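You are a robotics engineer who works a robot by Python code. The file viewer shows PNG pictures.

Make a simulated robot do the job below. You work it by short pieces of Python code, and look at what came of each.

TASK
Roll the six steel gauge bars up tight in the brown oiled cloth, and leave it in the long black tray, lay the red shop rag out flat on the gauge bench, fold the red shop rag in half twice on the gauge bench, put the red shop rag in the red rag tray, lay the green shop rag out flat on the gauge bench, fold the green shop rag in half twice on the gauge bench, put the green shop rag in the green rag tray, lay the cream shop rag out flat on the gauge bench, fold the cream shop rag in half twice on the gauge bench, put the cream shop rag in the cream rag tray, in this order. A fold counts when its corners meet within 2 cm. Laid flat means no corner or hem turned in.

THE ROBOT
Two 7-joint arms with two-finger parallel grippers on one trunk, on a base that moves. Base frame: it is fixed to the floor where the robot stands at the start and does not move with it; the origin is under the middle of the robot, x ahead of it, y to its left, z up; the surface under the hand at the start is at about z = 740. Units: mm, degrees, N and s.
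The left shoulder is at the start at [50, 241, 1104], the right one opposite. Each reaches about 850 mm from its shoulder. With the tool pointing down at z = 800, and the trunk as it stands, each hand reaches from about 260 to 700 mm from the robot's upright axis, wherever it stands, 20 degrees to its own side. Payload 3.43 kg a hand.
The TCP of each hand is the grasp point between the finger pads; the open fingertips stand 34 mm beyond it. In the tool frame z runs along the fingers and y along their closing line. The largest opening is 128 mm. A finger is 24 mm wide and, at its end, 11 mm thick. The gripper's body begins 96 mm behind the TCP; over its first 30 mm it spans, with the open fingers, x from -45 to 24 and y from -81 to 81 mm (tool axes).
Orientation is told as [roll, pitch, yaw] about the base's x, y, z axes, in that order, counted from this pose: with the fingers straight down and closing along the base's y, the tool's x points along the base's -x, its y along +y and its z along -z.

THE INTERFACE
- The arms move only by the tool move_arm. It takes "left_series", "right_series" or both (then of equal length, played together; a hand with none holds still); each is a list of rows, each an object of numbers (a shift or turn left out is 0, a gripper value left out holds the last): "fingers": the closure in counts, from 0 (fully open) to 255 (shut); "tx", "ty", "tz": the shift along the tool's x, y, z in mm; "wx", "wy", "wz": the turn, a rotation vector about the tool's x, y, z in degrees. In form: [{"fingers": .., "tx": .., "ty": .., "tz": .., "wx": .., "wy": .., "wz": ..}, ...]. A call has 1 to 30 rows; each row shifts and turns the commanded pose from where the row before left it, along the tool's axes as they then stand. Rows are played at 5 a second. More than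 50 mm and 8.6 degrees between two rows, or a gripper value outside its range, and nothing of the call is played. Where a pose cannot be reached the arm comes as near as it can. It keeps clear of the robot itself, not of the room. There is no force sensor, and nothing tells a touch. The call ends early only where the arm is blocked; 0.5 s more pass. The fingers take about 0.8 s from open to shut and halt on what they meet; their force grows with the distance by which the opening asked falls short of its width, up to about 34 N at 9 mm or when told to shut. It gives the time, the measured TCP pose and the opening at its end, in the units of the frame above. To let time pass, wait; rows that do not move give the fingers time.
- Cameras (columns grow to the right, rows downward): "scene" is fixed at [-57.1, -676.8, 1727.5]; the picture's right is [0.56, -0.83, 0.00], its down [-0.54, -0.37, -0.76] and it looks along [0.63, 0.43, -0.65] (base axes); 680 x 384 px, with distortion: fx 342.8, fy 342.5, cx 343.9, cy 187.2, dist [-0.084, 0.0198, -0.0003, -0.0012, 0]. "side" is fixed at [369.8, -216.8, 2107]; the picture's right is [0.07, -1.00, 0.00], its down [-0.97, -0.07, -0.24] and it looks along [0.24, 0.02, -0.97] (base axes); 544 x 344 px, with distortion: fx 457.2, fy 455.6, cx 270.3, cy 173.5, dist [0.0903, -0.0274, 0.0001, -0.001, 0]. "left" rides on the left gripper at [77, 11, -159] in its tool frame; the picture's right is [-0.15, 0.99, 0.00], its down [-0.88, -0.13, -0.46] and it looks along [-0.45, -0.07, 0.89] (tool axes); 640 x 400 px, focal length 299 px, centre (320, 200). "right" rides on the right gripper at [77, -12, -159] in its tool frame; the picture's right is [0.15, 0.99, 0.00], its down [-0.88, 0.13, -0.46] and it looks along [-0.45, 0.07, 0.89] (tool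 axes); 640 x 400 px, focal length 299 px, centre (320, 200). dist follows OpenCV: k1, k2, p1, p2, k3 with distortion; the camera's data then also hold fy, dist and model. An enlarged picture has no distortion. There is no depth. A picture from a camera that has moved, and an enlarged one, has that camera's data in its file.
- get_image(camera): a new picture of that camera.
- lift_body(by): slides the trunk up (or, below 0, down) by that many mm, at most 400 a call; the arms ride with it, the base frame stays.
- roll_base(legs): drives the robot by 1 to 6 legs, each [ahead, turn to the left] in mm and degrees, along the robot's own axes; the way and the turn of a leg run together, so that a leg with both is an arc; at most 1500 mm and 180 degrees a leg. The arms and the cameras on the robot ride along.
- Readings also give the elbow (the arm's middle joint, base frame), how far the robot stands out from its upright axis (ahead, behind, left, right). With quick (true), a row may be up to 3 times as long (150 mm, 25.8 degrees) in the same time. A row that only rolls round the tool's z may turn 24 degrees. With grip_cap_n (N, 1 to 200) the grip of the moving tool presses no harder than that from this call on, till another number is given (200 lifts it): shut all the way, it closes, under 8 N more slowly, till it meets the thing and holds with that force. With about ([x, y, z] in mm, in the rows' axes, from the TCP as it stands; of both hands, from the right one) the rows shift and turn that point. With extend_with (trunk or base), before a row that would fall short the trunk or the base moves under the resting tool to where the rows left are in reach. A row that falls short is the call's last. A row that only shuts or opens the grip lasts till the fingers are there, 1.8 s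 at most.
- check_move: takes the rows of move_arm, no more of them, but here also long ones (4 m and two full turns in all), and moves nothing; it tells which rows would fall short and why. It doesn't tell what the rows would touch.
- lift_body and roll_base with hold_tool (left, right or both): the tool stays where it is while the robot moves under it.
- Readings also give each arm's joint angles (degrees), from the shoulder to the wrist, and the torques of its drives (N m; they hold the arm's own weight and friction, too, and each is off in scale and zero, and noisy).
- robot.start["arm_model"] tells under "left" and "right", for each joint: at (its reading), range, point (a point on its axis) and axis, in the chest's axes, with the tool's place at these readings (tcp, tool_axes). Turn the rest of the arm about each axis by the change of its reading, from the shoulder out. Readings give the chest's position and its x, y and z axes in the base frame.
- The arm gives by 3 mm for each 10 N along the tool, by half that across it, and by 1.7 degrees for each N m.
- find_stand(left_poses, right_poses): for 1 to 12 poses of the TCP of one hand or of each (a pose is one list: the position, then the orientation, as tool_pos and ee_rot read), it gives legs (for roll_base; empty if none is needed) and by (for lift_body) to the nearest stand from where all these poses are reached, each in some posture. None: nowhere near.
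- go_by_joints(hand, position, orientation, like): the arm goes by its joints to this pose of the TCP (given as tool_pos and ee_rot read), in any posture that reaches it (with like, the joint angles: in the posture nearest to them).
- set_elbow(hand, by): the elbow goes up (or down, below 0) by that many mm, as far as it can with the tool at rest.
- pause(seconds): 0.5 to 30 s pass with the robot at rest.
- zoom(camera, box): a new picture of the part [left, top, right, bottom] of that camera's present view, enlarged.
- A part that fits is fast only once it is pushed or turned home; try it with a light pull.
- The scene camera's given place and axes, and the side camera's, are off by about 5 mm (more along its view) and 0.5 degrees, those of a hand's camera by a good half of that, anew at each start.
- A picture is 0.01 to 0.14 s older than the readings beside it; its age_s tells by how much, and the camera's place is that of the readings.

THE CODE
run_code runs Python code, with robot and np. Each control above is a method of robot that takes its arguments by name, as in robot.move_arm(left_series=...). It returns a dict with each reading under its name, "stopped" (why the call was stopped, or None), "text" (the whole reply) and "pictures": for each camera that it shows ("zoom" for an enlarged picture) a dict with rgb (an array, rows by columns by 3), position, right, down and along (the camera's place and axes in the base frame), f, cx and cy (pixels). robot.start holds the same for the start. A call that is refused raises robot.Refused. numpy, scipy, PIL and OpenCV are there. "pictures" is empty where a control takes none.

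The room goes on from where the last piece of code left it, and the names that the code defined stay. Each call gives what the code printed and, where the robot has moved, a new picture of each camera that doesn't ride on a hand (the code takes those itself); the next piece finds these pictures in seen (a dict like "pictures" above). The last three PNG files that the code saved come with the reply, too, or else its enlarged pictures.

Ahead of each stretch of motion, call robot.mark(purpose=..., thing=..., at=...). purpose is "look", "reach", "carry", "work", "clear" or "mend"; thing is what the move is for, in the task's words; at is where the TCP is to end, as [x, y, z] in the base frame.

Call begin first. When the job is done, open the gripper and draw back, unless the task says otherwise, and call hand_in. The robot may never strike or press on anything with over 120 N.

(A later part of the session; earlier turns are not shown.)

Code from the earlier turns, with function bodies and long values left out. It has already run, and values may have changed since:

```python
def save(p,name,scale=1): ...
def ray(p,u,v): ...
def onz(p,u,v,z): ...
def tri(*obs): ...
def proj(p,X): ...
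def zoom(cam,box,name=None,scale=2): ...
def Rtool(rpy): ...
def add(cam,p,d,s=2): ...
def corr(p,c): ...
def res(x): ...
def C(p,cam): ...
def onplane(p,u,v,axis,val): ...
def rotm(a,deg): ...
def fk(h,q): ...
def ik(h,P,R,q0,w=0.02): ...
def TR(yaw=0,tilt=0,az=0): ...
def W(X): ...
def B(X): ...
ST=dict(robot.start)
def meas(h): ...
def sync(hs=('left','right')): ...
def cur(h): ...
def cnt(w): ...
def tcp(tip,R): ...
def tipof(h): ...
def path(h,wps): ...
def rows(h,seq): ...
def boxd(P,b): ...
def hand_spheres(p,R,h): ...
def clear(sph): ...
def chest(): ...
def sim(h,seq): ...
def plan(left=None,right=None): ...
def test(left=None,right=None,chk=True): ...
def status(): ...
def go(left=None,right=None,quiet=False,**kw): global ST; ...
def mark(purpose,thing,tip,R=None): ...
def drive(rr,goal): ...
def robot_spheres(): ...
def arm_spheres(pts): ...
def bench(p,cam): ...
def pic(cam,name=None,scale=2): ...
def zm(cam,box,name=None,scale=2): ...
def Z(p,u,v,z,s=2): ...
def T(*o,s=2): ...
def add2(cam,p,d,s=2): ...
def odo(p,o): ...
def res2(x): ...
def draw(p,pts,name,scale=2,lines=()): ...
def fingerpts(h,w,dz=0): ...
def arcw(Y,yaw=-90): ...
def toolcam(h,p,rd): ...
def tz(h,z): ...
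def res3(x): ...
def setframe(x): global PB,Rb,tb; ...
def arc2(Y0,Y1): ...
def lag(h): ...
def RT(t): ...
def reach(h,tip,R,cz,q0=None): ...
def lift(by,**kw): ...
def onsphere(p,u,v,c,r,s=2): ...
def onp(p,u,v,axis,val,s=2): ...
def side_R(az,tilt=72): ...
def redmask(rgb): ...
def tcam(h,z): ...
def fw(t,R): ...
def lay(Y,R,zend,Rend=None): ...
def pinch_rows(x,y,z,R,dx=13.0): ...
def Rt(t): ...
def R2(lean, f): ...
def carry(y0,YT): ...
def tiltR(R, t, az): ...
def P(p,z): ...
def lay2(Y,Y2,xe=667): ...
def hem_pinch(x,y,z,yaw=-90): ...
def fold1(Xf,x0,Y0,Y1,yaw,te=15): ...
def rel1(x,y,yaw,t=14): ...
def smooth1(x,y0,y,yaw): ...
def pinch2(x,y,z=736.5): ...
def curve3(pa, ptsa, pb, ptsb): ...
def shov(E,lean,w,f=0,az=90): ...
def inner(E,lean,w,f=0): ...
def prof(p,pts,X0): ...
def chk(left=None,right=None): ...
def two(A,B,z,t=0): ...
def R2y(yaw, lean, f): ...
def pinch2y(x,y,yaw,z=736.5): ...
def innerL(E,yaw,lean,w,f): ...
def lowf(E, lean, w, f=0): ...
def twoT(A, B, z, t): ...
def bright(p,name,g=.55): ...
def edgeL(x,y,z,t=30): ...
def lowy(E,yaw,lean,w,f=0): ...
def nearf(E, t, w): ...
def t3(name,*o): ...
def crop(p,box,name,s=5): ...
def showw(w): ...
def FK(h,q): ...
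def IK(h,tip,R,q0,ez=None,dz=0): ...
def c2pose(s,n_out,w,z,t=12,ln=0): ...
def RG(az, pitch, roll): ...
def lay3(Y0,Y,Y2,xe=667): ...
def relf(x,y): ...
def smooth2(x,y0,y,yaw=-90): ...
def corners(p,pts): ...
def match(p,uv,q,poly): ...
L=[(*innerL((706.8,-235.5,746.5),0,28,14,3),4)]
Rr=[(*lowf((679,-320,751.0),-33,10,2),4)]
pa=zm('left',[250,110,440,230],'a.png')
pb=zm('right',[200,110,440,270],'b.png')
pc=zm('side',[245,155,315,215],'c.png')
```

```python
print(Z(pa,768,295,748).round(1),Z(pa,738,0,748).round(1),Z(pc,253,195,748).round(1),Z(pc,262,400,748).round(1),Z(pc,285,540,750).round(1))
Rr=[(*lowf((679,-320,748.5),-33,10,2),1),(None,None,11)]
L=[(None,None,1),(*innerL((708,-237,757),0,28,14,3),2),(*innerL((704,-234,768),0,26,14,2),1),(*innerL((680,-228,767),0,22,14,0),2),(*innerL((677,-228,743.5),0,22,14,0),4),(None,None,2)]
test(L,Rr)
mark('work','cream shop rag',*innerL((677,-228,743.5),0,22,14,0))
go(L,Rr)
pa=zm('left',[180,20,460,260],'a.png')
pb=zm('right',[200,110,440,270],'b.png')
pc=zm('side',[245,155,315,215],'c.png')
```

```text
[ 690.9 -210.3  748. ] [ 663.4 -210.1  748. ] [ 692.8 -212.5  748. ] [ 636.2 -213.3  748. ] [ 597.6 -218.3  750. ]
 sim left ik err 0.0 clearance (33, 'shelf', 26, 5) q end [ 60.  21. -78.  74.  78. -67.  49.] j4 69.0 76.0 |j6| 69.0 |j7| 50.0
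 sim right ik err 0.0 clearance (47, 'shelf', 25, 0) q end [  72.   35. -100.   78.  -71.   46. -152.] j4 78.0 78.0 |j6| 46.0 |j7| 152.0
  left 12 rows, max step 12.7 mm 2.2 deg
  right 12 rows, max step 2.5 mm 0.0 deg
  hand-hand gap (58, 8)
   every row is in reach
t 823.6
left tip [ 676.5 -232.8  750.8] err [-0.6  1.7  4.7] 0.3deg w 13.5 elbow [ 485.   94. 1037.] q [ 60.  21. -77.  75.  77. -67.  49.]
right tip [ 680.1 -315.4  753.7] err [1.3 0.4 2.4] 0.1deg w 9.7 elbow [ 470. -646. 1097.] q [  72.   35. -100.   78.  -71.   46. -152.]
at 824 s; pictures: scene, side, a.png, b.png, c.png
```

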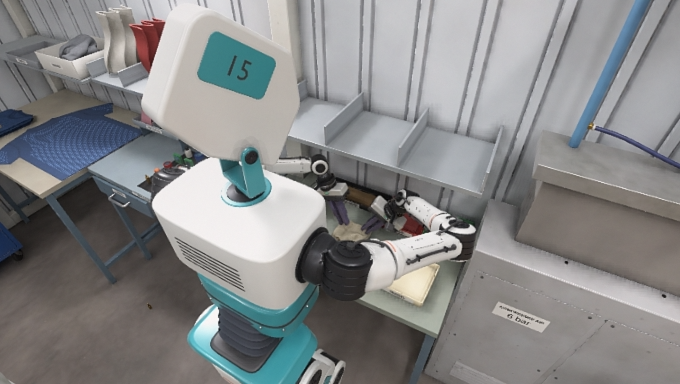

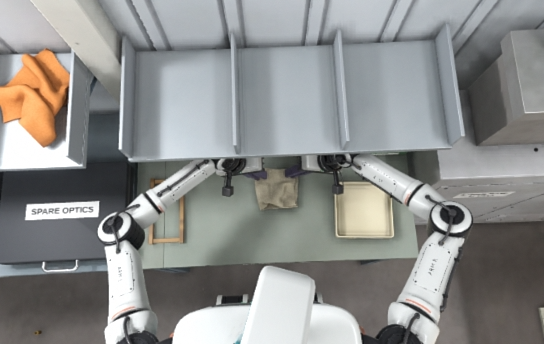

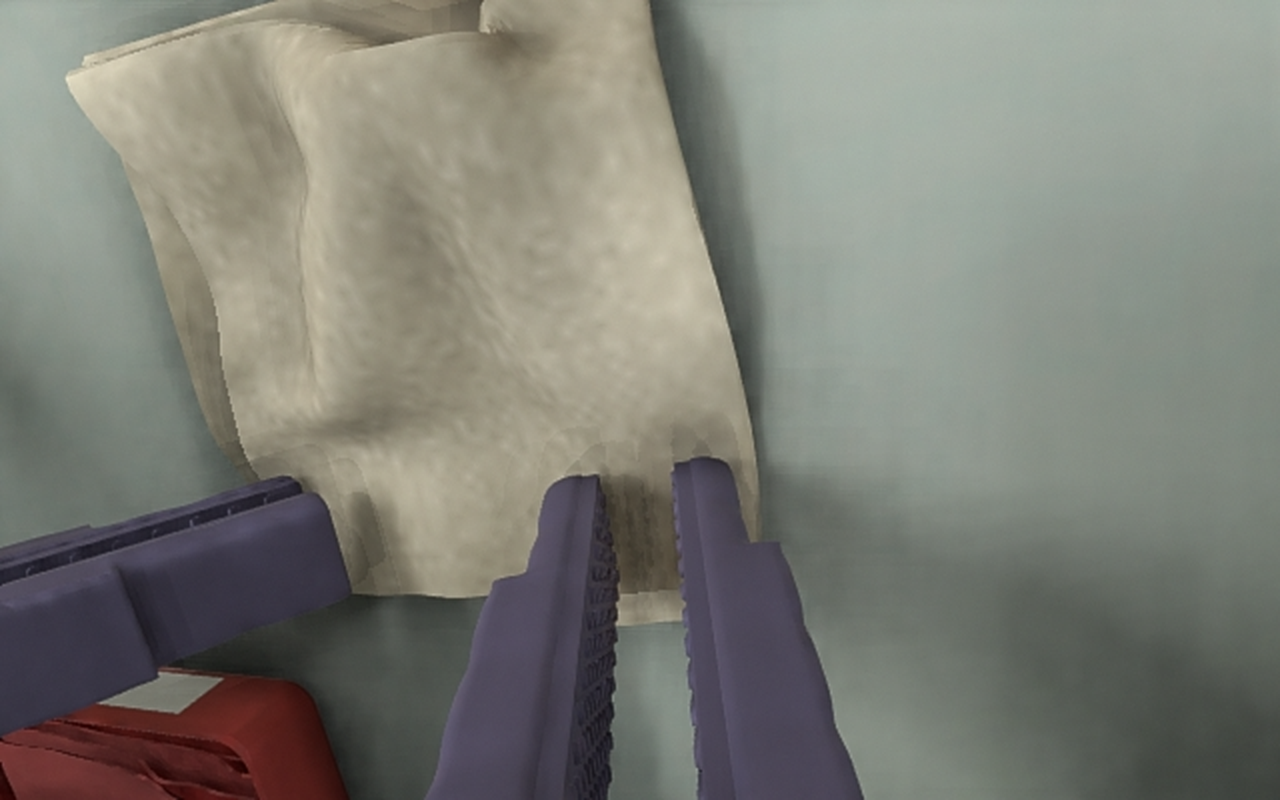

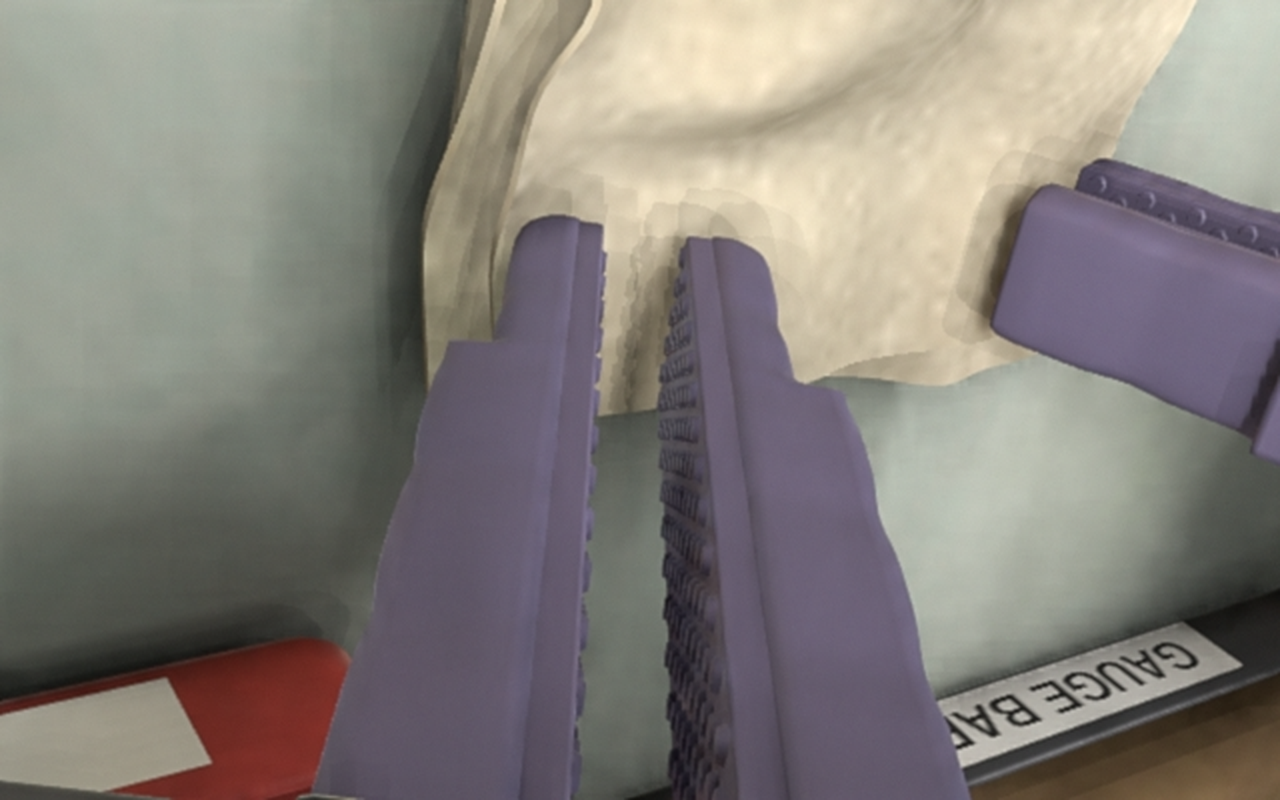

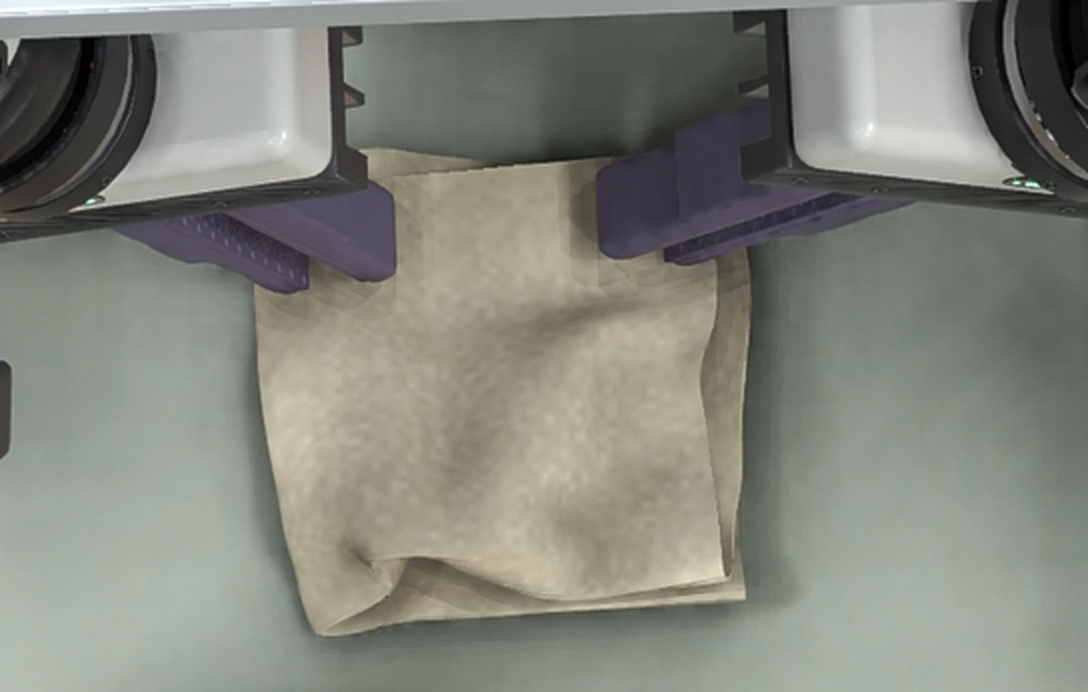

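```python
Rr=[(None,None,6),(*lowf((680,-320,760),-33,10,2),2),(*lowf((672,-372,776),-31,34,4),4,34)]
L=[(*innerL((677,-228,768),0,22,14,0),3),(*innerL((640,-231,770),0,22,14,0),2),(*innerL((638,-231,743.8),0,22,14,0),4),(None,None,3)]
test(L,Rr)
mark('work','cream shop rag',*innerL((638,-231,743.8),0,22,14,0))
go(L,Rr)
pa=zm('left',[140,60,460,300],'a.png')
pb=zm('right',[230,70,470,230],'b.png')
pc=zm('side',[245,155,315,215],'c.png')
```

```text
sim left ik err 0.0 clearance (33, 'shelf', 26, 2) q end [ 58.  24. -78.  85.  74. -67.  56.] j4 75.0 87.0 |j6| 69.0 |j7| 57.0
 sim right ik err 0.0 clearance (27, 'shelf', 27, 11) q end [  76.   44. -101.   87.  -73.   47. -150.] j4 78.0 87.0 |j6| 47.0 |j7| 152.0
  left 12 rows, max step 18.8 mm 0.0 deg
  right 12 rows, max step 15.4 mm 0.7 deg
  hand-hand gap (55, 6)
   every row is in reach
t 826.4
left tip [ 638.3 -234.8  748.7] err [0.2 2.6 2.3] 0.3deg w 13.6 elbow [ 469.  112. 1033.] q [ 58.  25. -78.  85.  74. -67.  57.]
right tip [ 672.4 -357.5  786.8] err [1.  0.  2.1] 0.3deg w 33.8 elbow [ 447. -685. 1121.] q [  76.   44. -100.   87.  -74.   48. -149.]
at 826 s; pictures: scene, side, a.png, b.png, c.png
```

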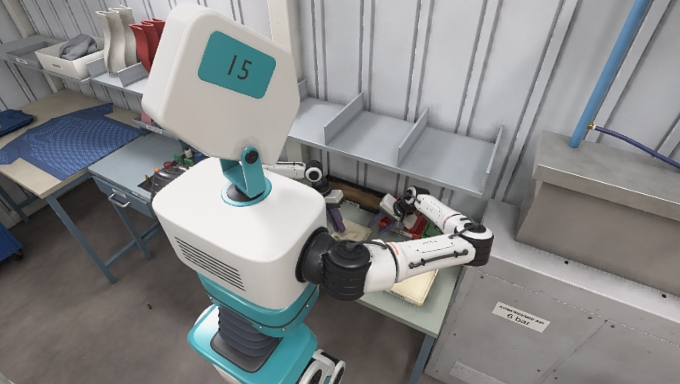

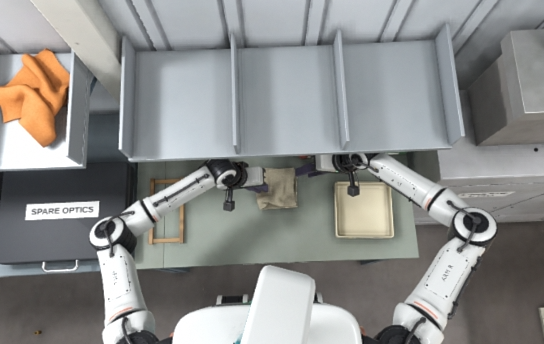

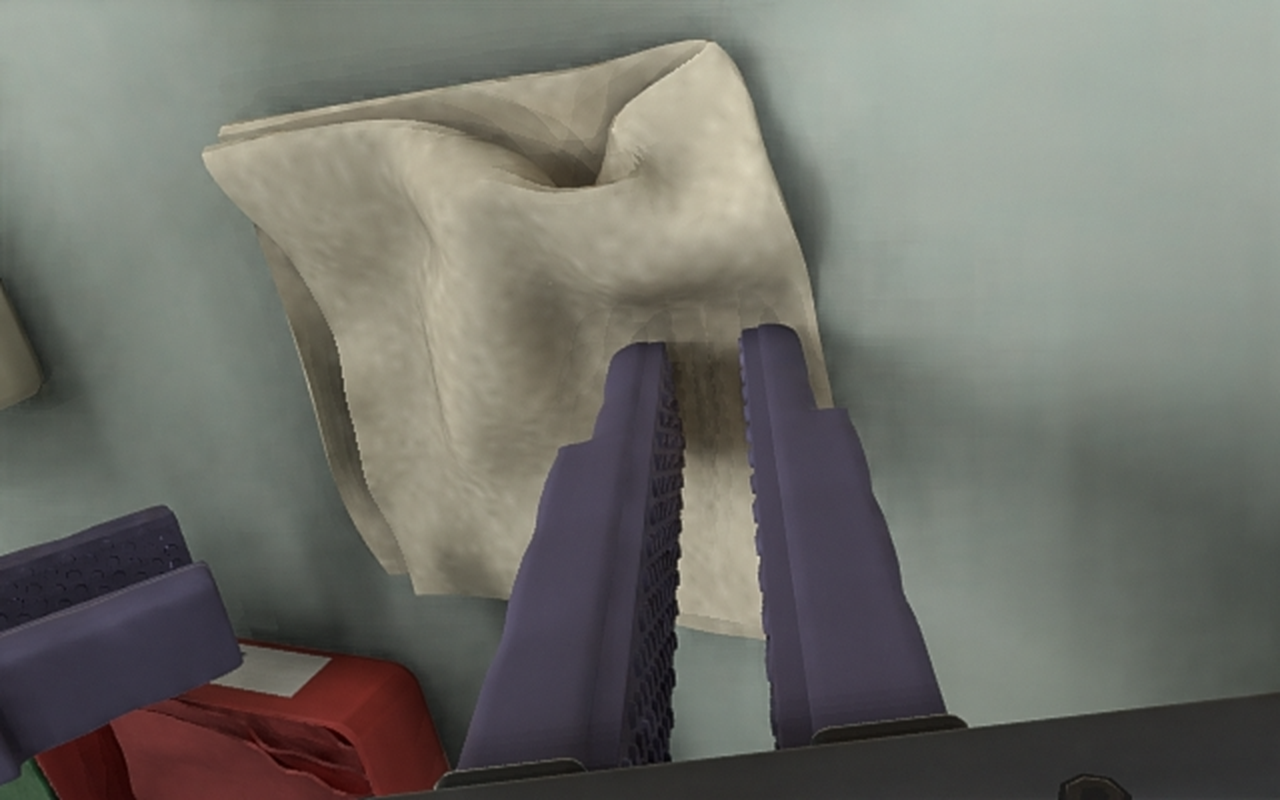

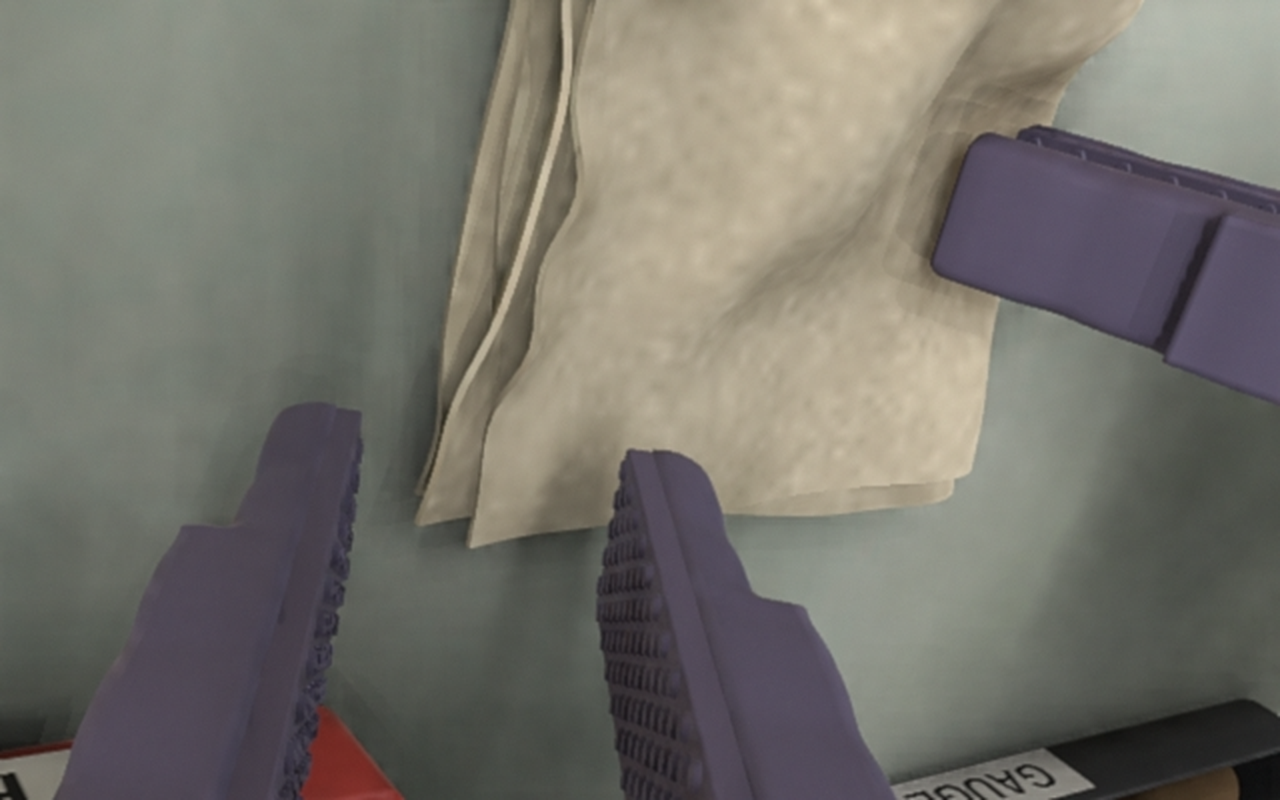

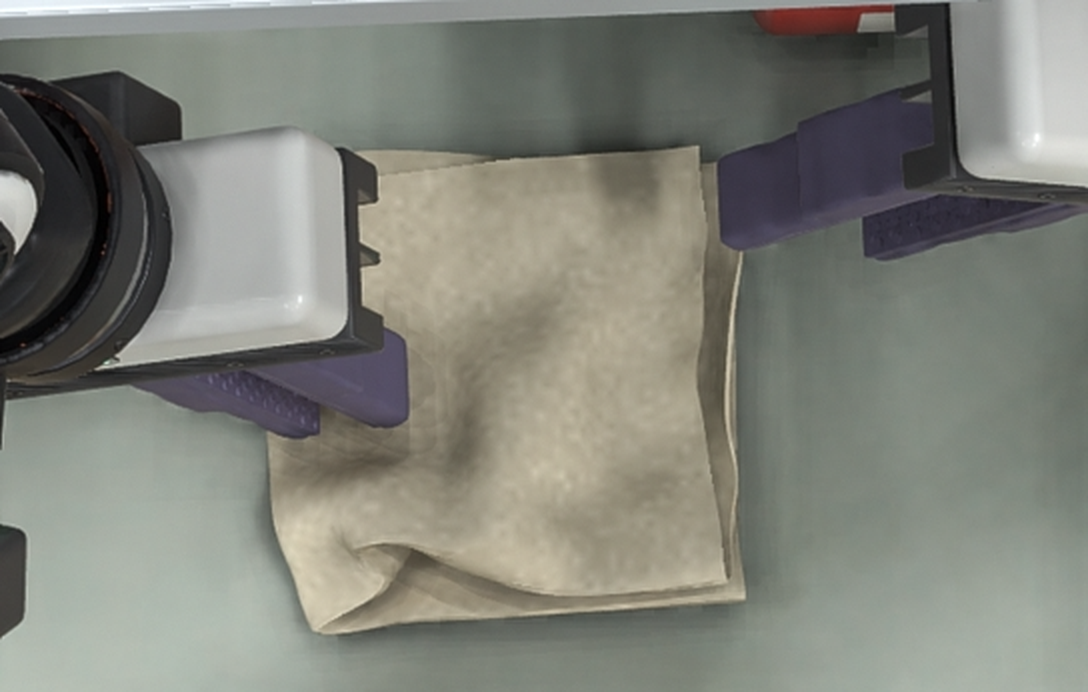

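```python
c3=t3('c3',(pa,388,574),(pb,416,526));c4=t3('c4',(pa,415,595),(pb,470,547));print('c1',Z(pb,417,492,742).round(1))
for uv in [(520,80),(503,170),(497,270)]: print('L2',Z(pb,*uv,744).round(1))
t3('kink',(pa,612,128),(pc,392,583));t3('kink end',(pa,708,43),(pc,322,632));t3('near top',(pa,203,153),(pc,724,582));t3('near low',(pa,221,128),(pc,745,600))
p2=zm('scene',[330,205,385,245],'a.png')
p3=zm('right',[300,20,460,130],'b.png')
```

```text
c3 [ 697.9 -343.   745.7] [0.3 0.3]
c4 [ 701.8 -333.   748.3] [0.5 0.5]
c1 [ 693.2 -341.8  742. ]
L2 [ 624.8 -337.6  744. ]
L2 [ 638.1 -337.7  744. ]
L2 [ 653.7 -335.4  744. ]
kink [ 585.3 -246.3  748.6] [0.1 0.1]
kink end [ 573.6 -227.2  742.6] [0.2 0.2]
near top [ 579.7 -333.2  764.3] [0.3 0.3]
near low [ 576.7 -339.2  752.1] [0.1 0.1]
at 826 s; pictures: a.png, b.png
```

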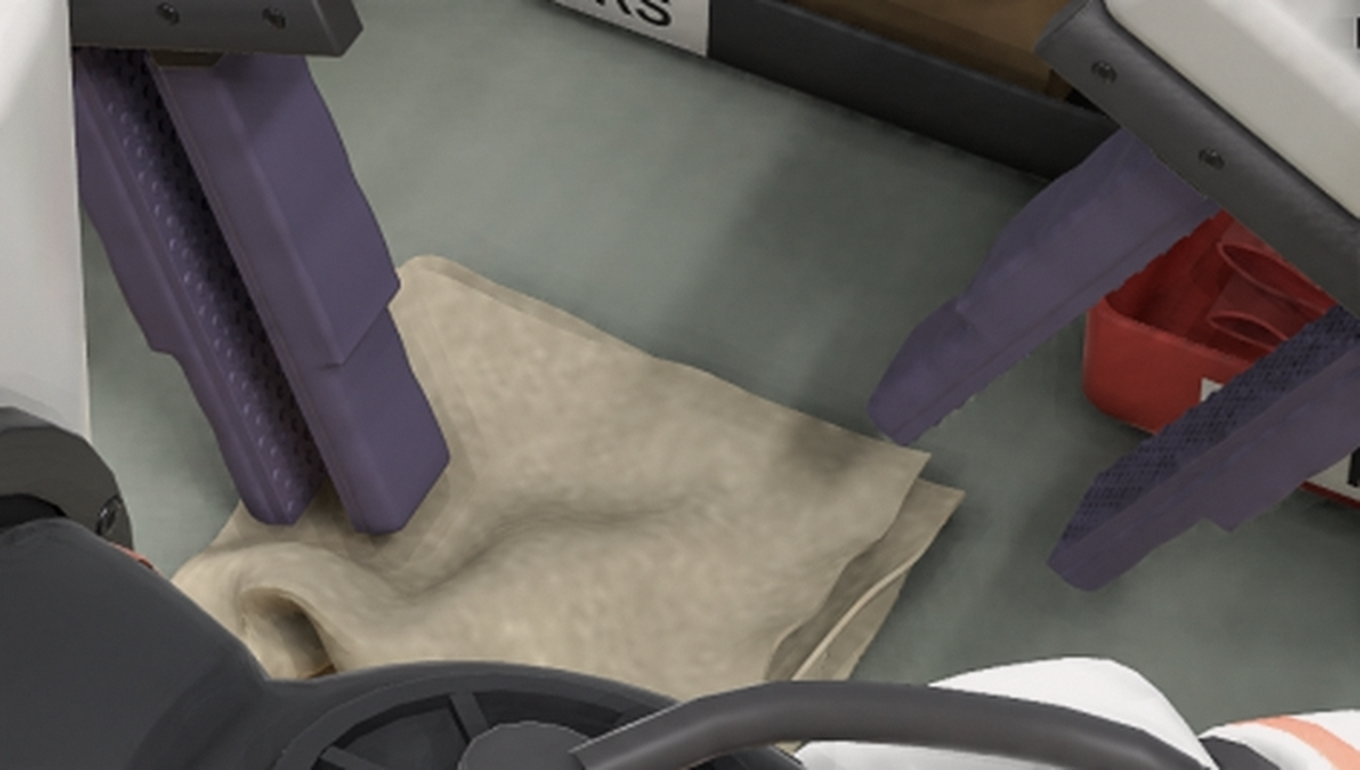

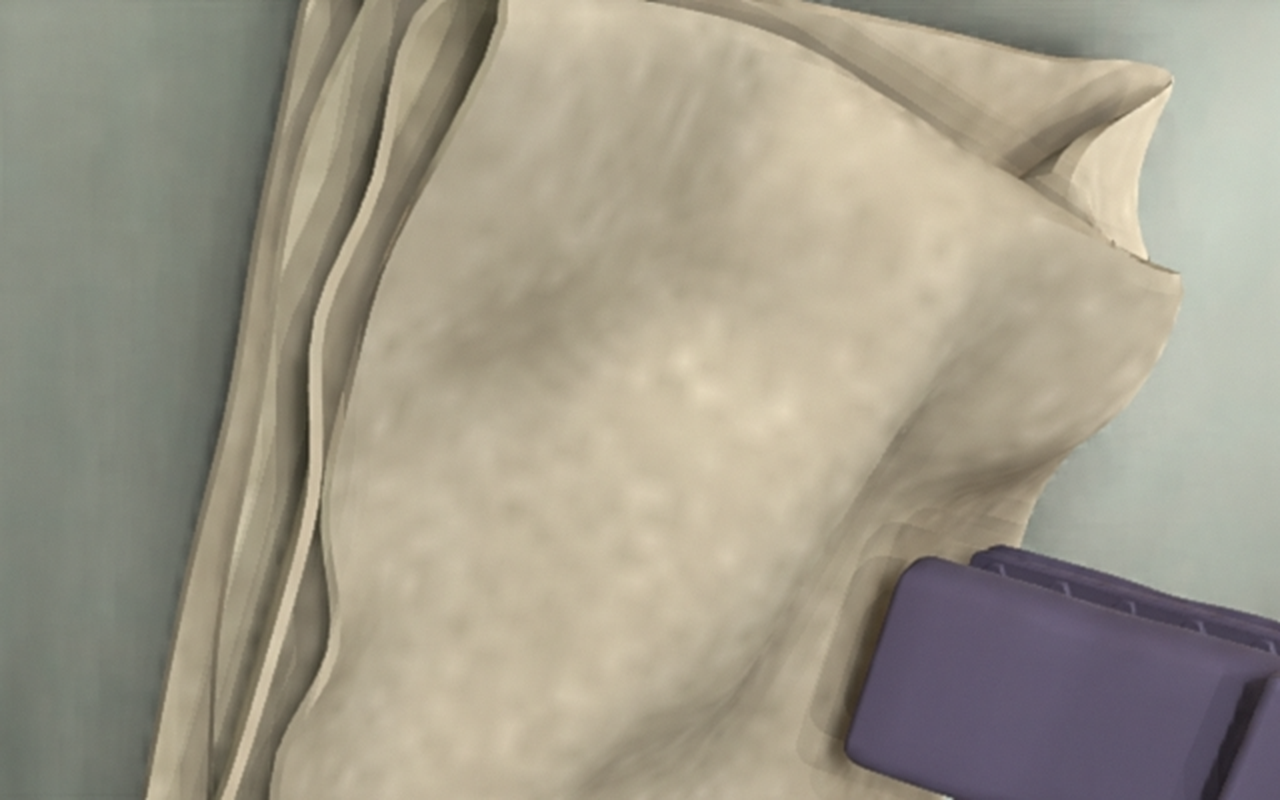

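```python
L=[(*innerL((638,-231,772),0,22,14,0),3),(*innerL((622,-238,786),0,20,10,1),1,10),(*innerL((598,-245,786),0,16,4,2),2,4),(*innerL((593,-245,747),0,16,4,2),6),(None,None,2)]
Rr=[(None,None,2),(*lowf((620,-335,780),-30,14,3),3,14),(*lowf((597,-317,774),-28,8,3),2,8),(*lowf((596,-317,745),-28,8,3),5),(None,None,2)]
test(L,Rr)
```

```text
sim left ik err 0.0 clearance (24, 'shelf', 8, 3) q end [ 59.  24. -83.  96.  65. -71.  70.] j4 86.0 98.0 |j6| 75.0 |j7| 72.0
 sim right ik err 0.0 clearance (27, 'shelf', 27, 0) q end [  75.   42. -108.  101.  -93.   40. -126.] j4 87.0 104.0 |j6| 47.0 |j7| 149.0
  left 14 rows, max step 22.3 mm 2.2 deg
  right 14 rows, max step 24.8 mm 1.0 deg
  hand-hand gap (14, 6)
   every row is in reach
at 826 s; pictures: scene, side
```

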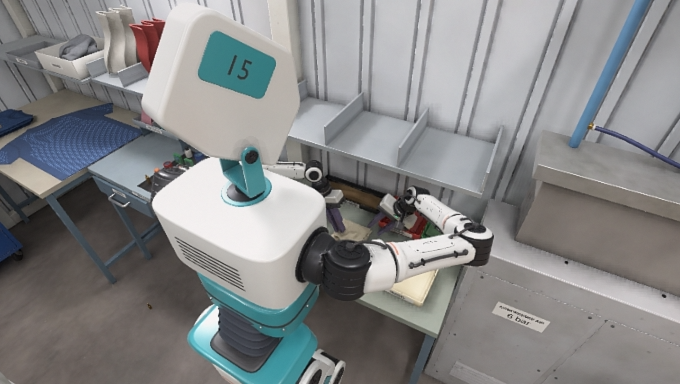

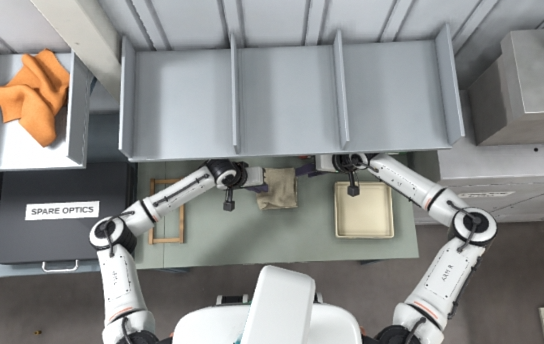

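```python
L=[(*innerL((638,-231,772),0,22,14,0),3),(*innerL((622,-238,786),0,22,10,1),1,10),(*innerL((598,-245,787),0,20,4,2),2,4),(*innerL((594,-245,772),0,20,4,2),3),(*innerL((592,-245,747.5),0,20,4,2),4),(None,None,1)]
Rr=[(*lowf((620,-335,781),-31,14,3),3,14),(*lowf((597,-317,775),-30,8,3),2,8),(*lowf((596,-317,745.3),-30,8,3),5),(None,None,4)]
test(L,Rr,chk=False)
mark('work','cream shop rag',*innerL((592,-245,747.5),0,20,4,2))
go(L,Rr)
pa=zm('left',[140,100,460,320],'a.png')
pb=zm('right',[200,110,480,300],'b.png')
pc=zm('side',[245,155,315,215],'c.png')
```

```text
sim left ik err 0.0 clearance (28, 'shelf', 8, 3) q end [ 57.  27. -82.  97.  66. -67.  68.] j4 86.0 100.0 |j6| 71.0 |j7| 69.0
 sim right ik err 0.0 clearance (31, 'shelf', 27, 0) q end [  74.   43. -107.  101.  -91.   38. -129.] j4 90.0 104.0 |j6| 46.0 |j7| 146.0
  left 14 rows, max step 21.8 mm 1.1 deg
  right 14 rows, max step 22.5 mm 0.5 deg
  hand-hand gap (30, 11)
t 829.2
left tip [ 592.  -245.1  749.2] err [-0.1  1.6  1.1] 0.5deg w 3.9 elbow [ 467.  122. 1028.] q [ 58.  27. -82.  97.  66. -68.  68.]
right tip [ 598.6 -313.5  752.1] err [2.8 0.  4.7] 0.2deg w 7.0 elbow [ 446. -677. 1114.] q [  76.   43. -108.  101.  -89.   38. -129.]
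at 829 s; pictures: scene, side, a.png, b.png, c.png
```

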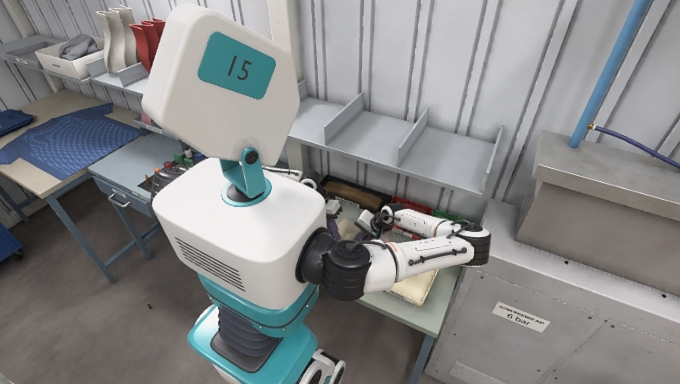

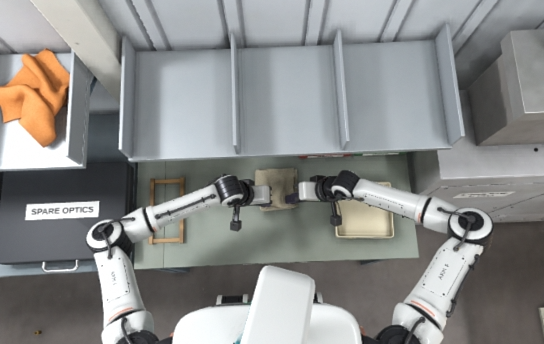

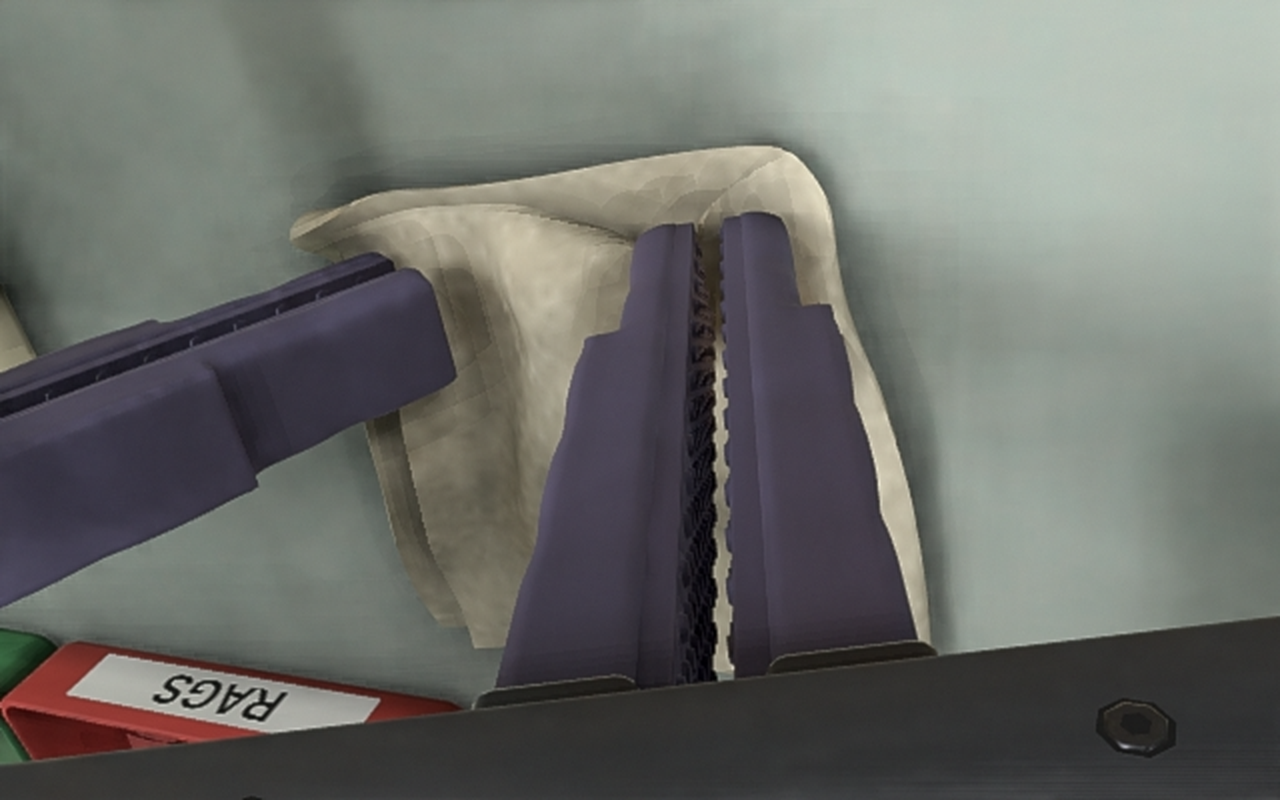

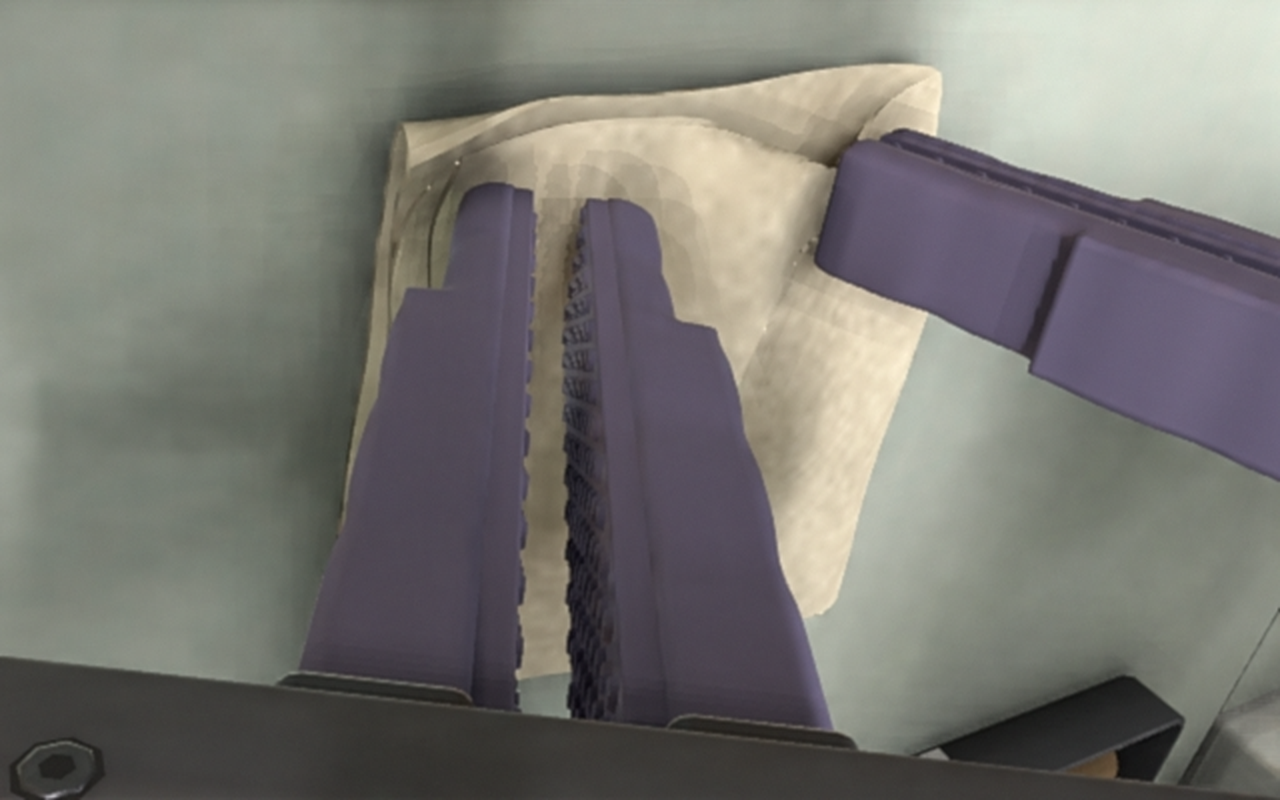

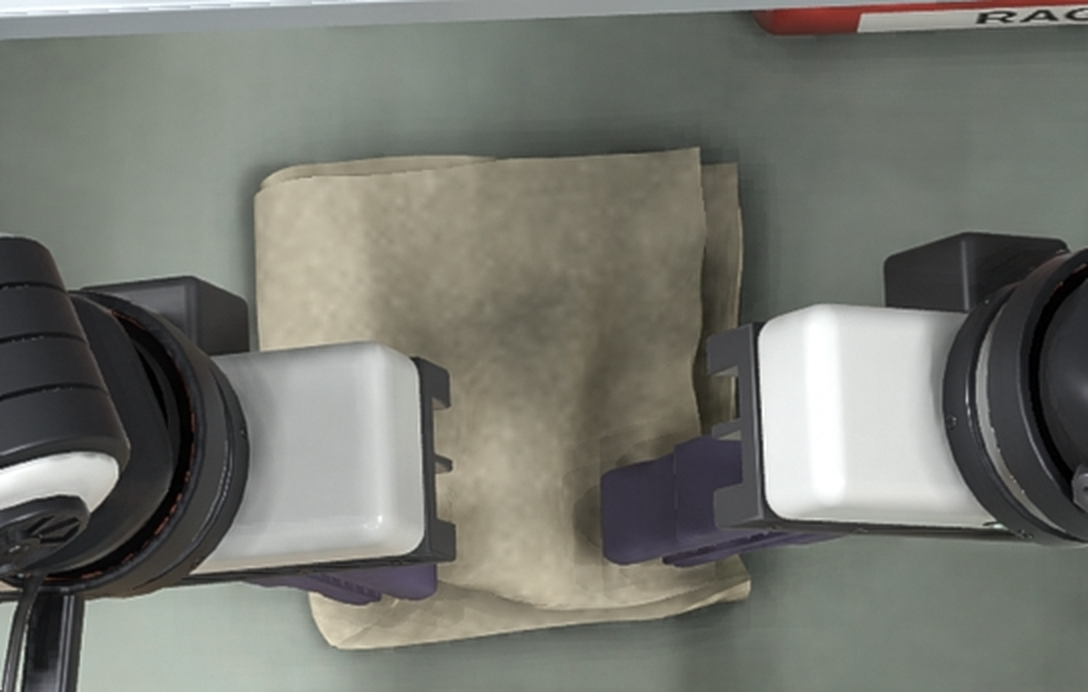

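```python
L=[(*innerL((592,-245,775),0,20,4,2),3),((560,-190,815),R2(16,6),3,30),((480,-60,860),R2(8,10),5,128),(None,None,2)]
Rr=[(*lowf((596,-317,772),-30,8,3),3),(*lowf((600,-305,795),-22,14,8),3,14),(*lowy((622,-244,785),0,2,30,6),7,30)]
test(L,Rr)
```

```text
sim left ik err 2.9 clearance (47, 'shelf', 8, 3) q end [ 58.  63. -72. 144.  65. -85.  78.] j4 98.0 144.0 |j6| 85.0 |j7| 79.0
 sim right ik err 0.0 clearance (19, 'shelf', 27, 12) q end [  87.    5. -110.   85.  -98.   71.  -98.] j4 85.0 110.0 |j6| 71.0 |j7| 129.0
  left 13 rows, max step 41.2 mm 1.9 deg
  right 13 rows, max step 15.3 mm 3.4 deg
  hand-hand gap (28, 3)
   left hand would fall short: row 11 (row 11: joint 4 at its end (1 is at the shoulder); short by 5.0 mm and 1.0 degrees; the last pose is in reach with the trunk moved by -150.0 mm; with extend_with the robot looks for a place from which the rows are in reach)
at 829 s; pictures: scene, side
```

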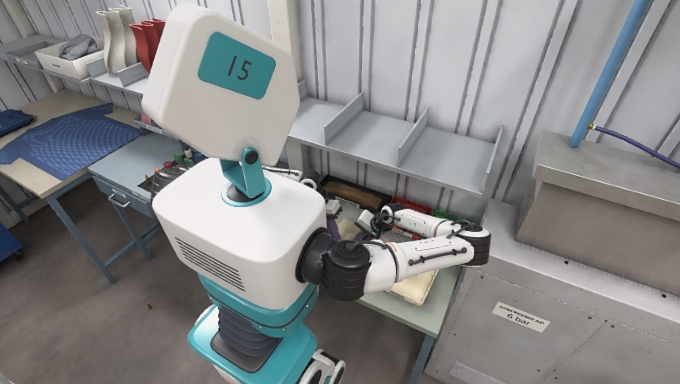

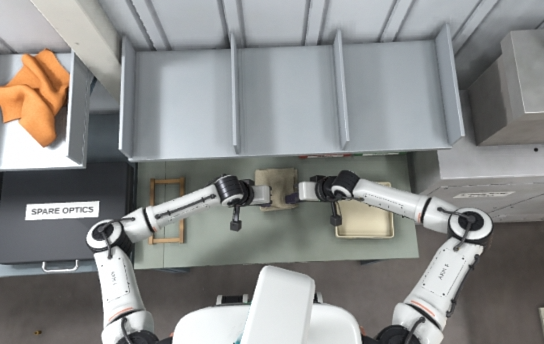

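```python
L=[(*innerL((592,-245,775),0,20,4,2),3),((570,-185,812),R2(18,5),3,30),((530,-50,840),R2(12,6),5,128),(None,None,2)]
test(L,Rr)
```

```text
sim left ik err 0.0 clearance (46, 'shelf', 8, 3) q end [ 62.  64. -76. 130.  73. -75.  65.] j4 98.0 130.0 |j6| 75.0 |j7| 73.0
 sim right ik err 0.0 clearance (19, 'shelf', 27, 12) q end [  87.    5. -110.   85.  -98.   71.  -98.] j4 85.0 110.0 |j6| 71.0 |j7| 129.0
  left 13 rows, max step 37.1 mm 1.2 deg
  right 13 rows, max step 15.3 mm 3.4 deg
  hand-hand gap (30, 0)
   every row is in reach
at 829 s; pictures: scene, side
```

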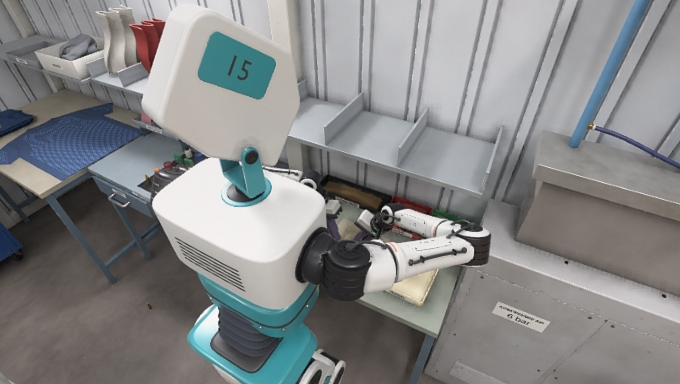

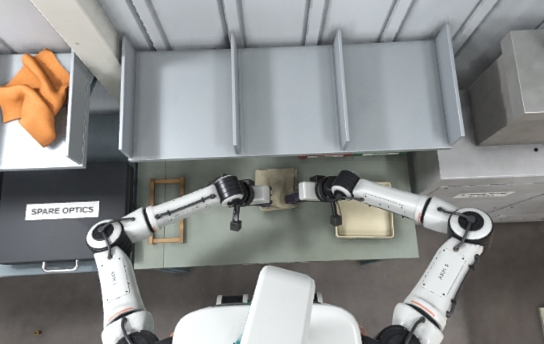

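```python
Rr=[(*lowf((596,-317,772),-30,8,3),3),(*lowf((598,-308,800),-22,14,8),3,14),(*lowy((605,-262,812),0,-4,30,12),7,30)]
test(L,Rr,chk=False)
mark('clear','cream shop rag',*lowy((605,-262,812),0,-4,30,12))
go(L,Rr)
r=robot.pause(seconds=2.0);ST.update(r)
pa=zm('left',[40,100,320,300],'a.png')
pb=zm('right',[170,90,450,290],'b.png')
pc=zm('side',[245,155,315,215],'c.png')
```

```text
sim left ik err 0.0 clearance (46, 'shelf', 8, 3) q end [ 62.  64. -76. 130.  73. -75.  65.] j4 98.0 130.0 |j6| 75.0 |j7| 73.0
 sim right ik err 0.0 clearance (46, 'shelf', 8, 7) q end [  90.   16. -109.  103. -107.   67.  -88.] j4 102.0 111.0 |j6| 67.0 |j7| 129.0
  left 13 rows, max step 37.1 mm 1.2 deg
  right 13 rows, max step 13.2 mm 3.1 deg
  hand-hand gap (30, 0)
t 832.3
left tip [528.4 -47.9 841.5] err [-1.4  1.8  1.6] 0.7deg w 127.7 elbow [ 356.  273. 1116.] q [ 63.  64. -77. 130.  74. -76.  65.]
right tip [ 605.3 -247.8  812.7] err [ 0.5 -0.5 -0.3] 0.5deg w 30.3 elbow [ 521. -545. 1184.] q [  92.   15. -111.  103. -106.   66.  -87.]
at 834 s; pictures: scene, side, a.png, b.png, c.png
```

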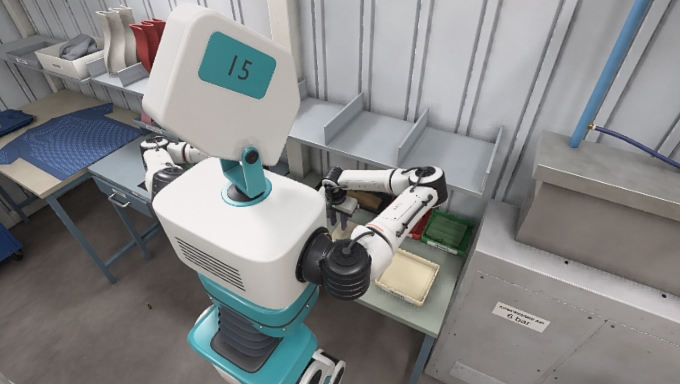

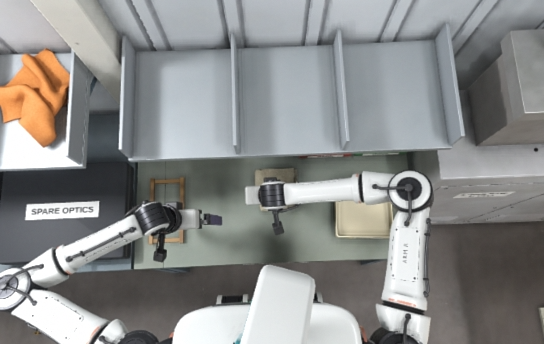

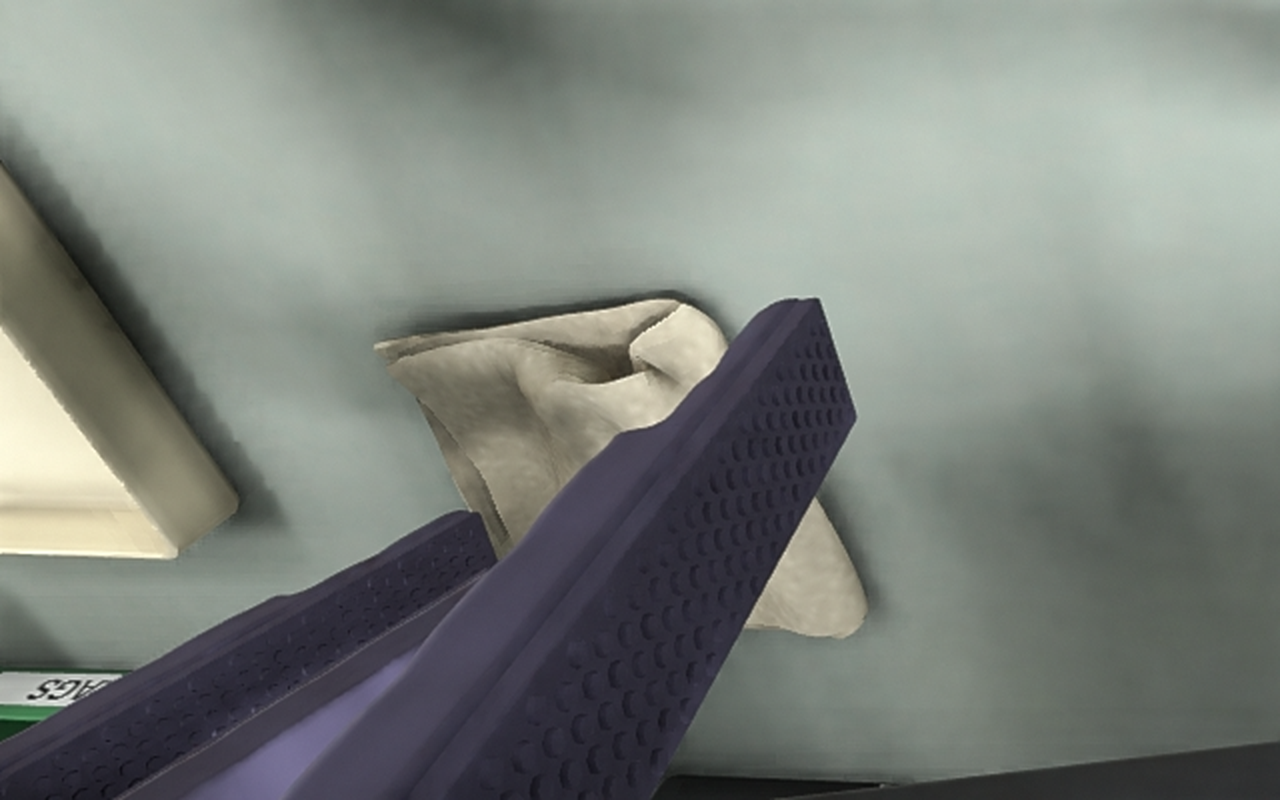

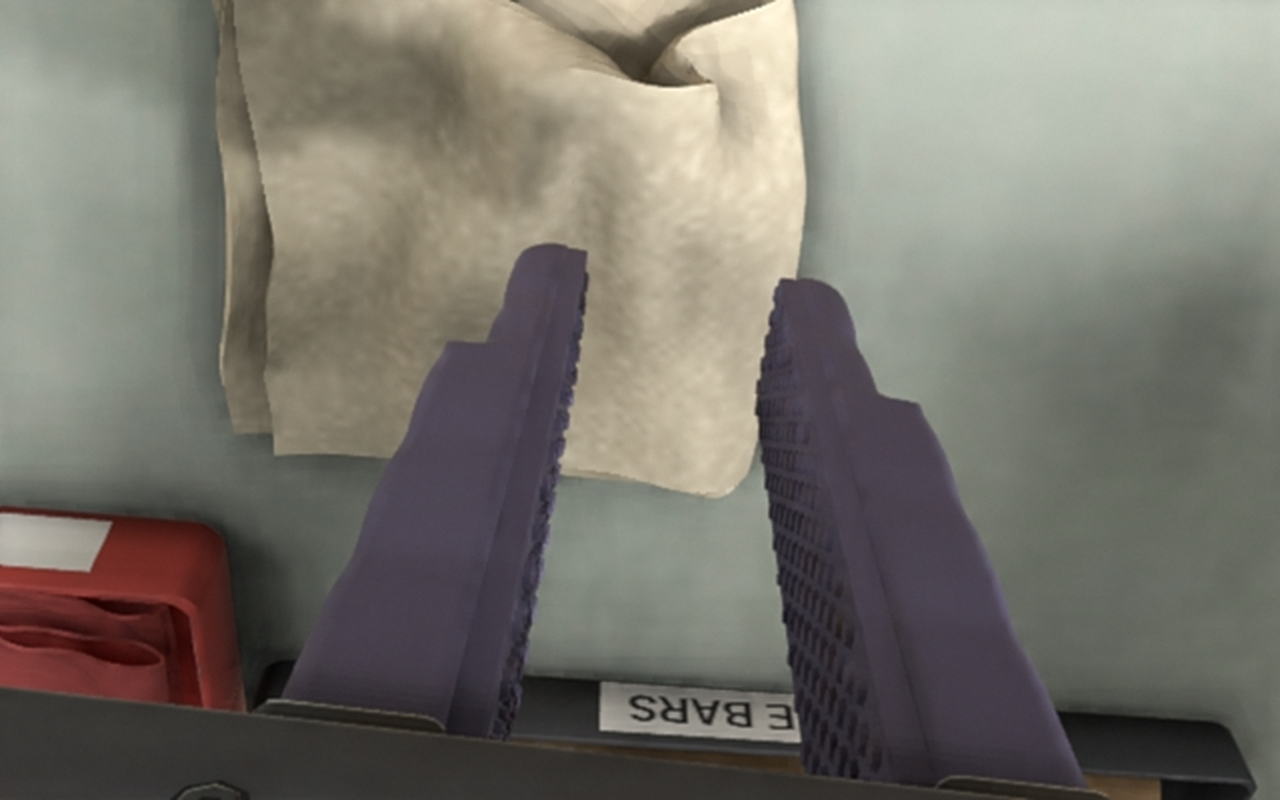

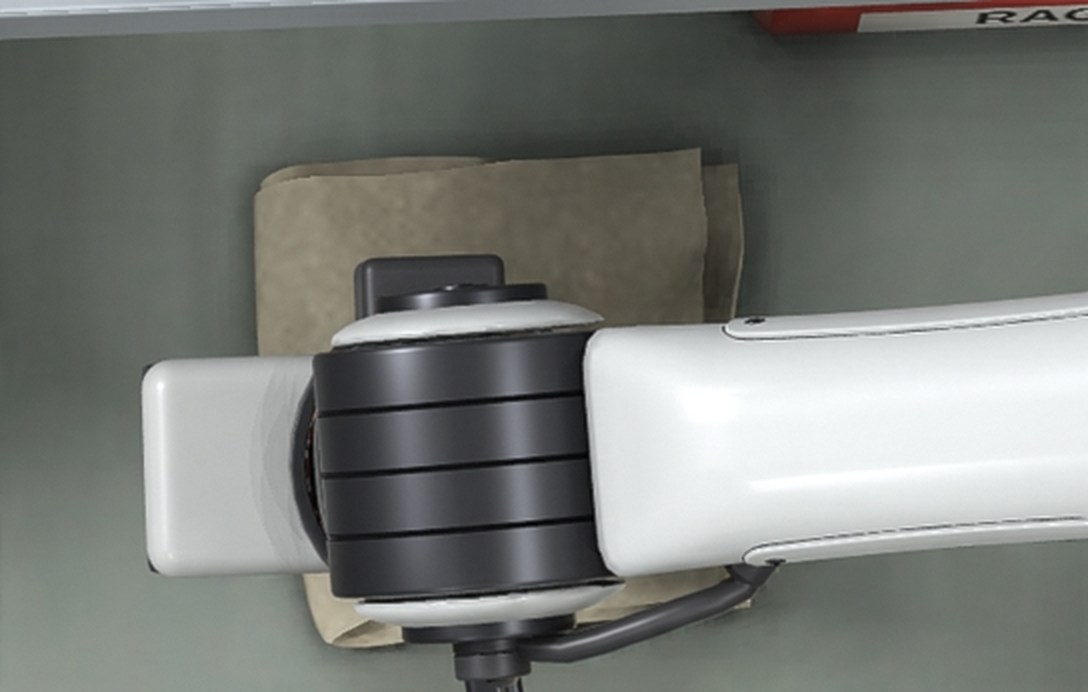

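```python
t3('c3',(pb,232,433),(pc,737,164));t3('c4',(pb,274,455),(pc,700,148))
p1=zm('right',[200,45,400,170],'a.png')
p2=zm('left',[110,160,220,230],'b.png')
p3=zm('scene',[330,205,385,245],'c.png')
```

```text
c3 [ 696.1 -343.3  749.3] [0. 0.]
c4 [ 700.6 -333.2  751. ] [0.3 0.3]
at 834 s; pictures: a.png, b.png, c.png
```

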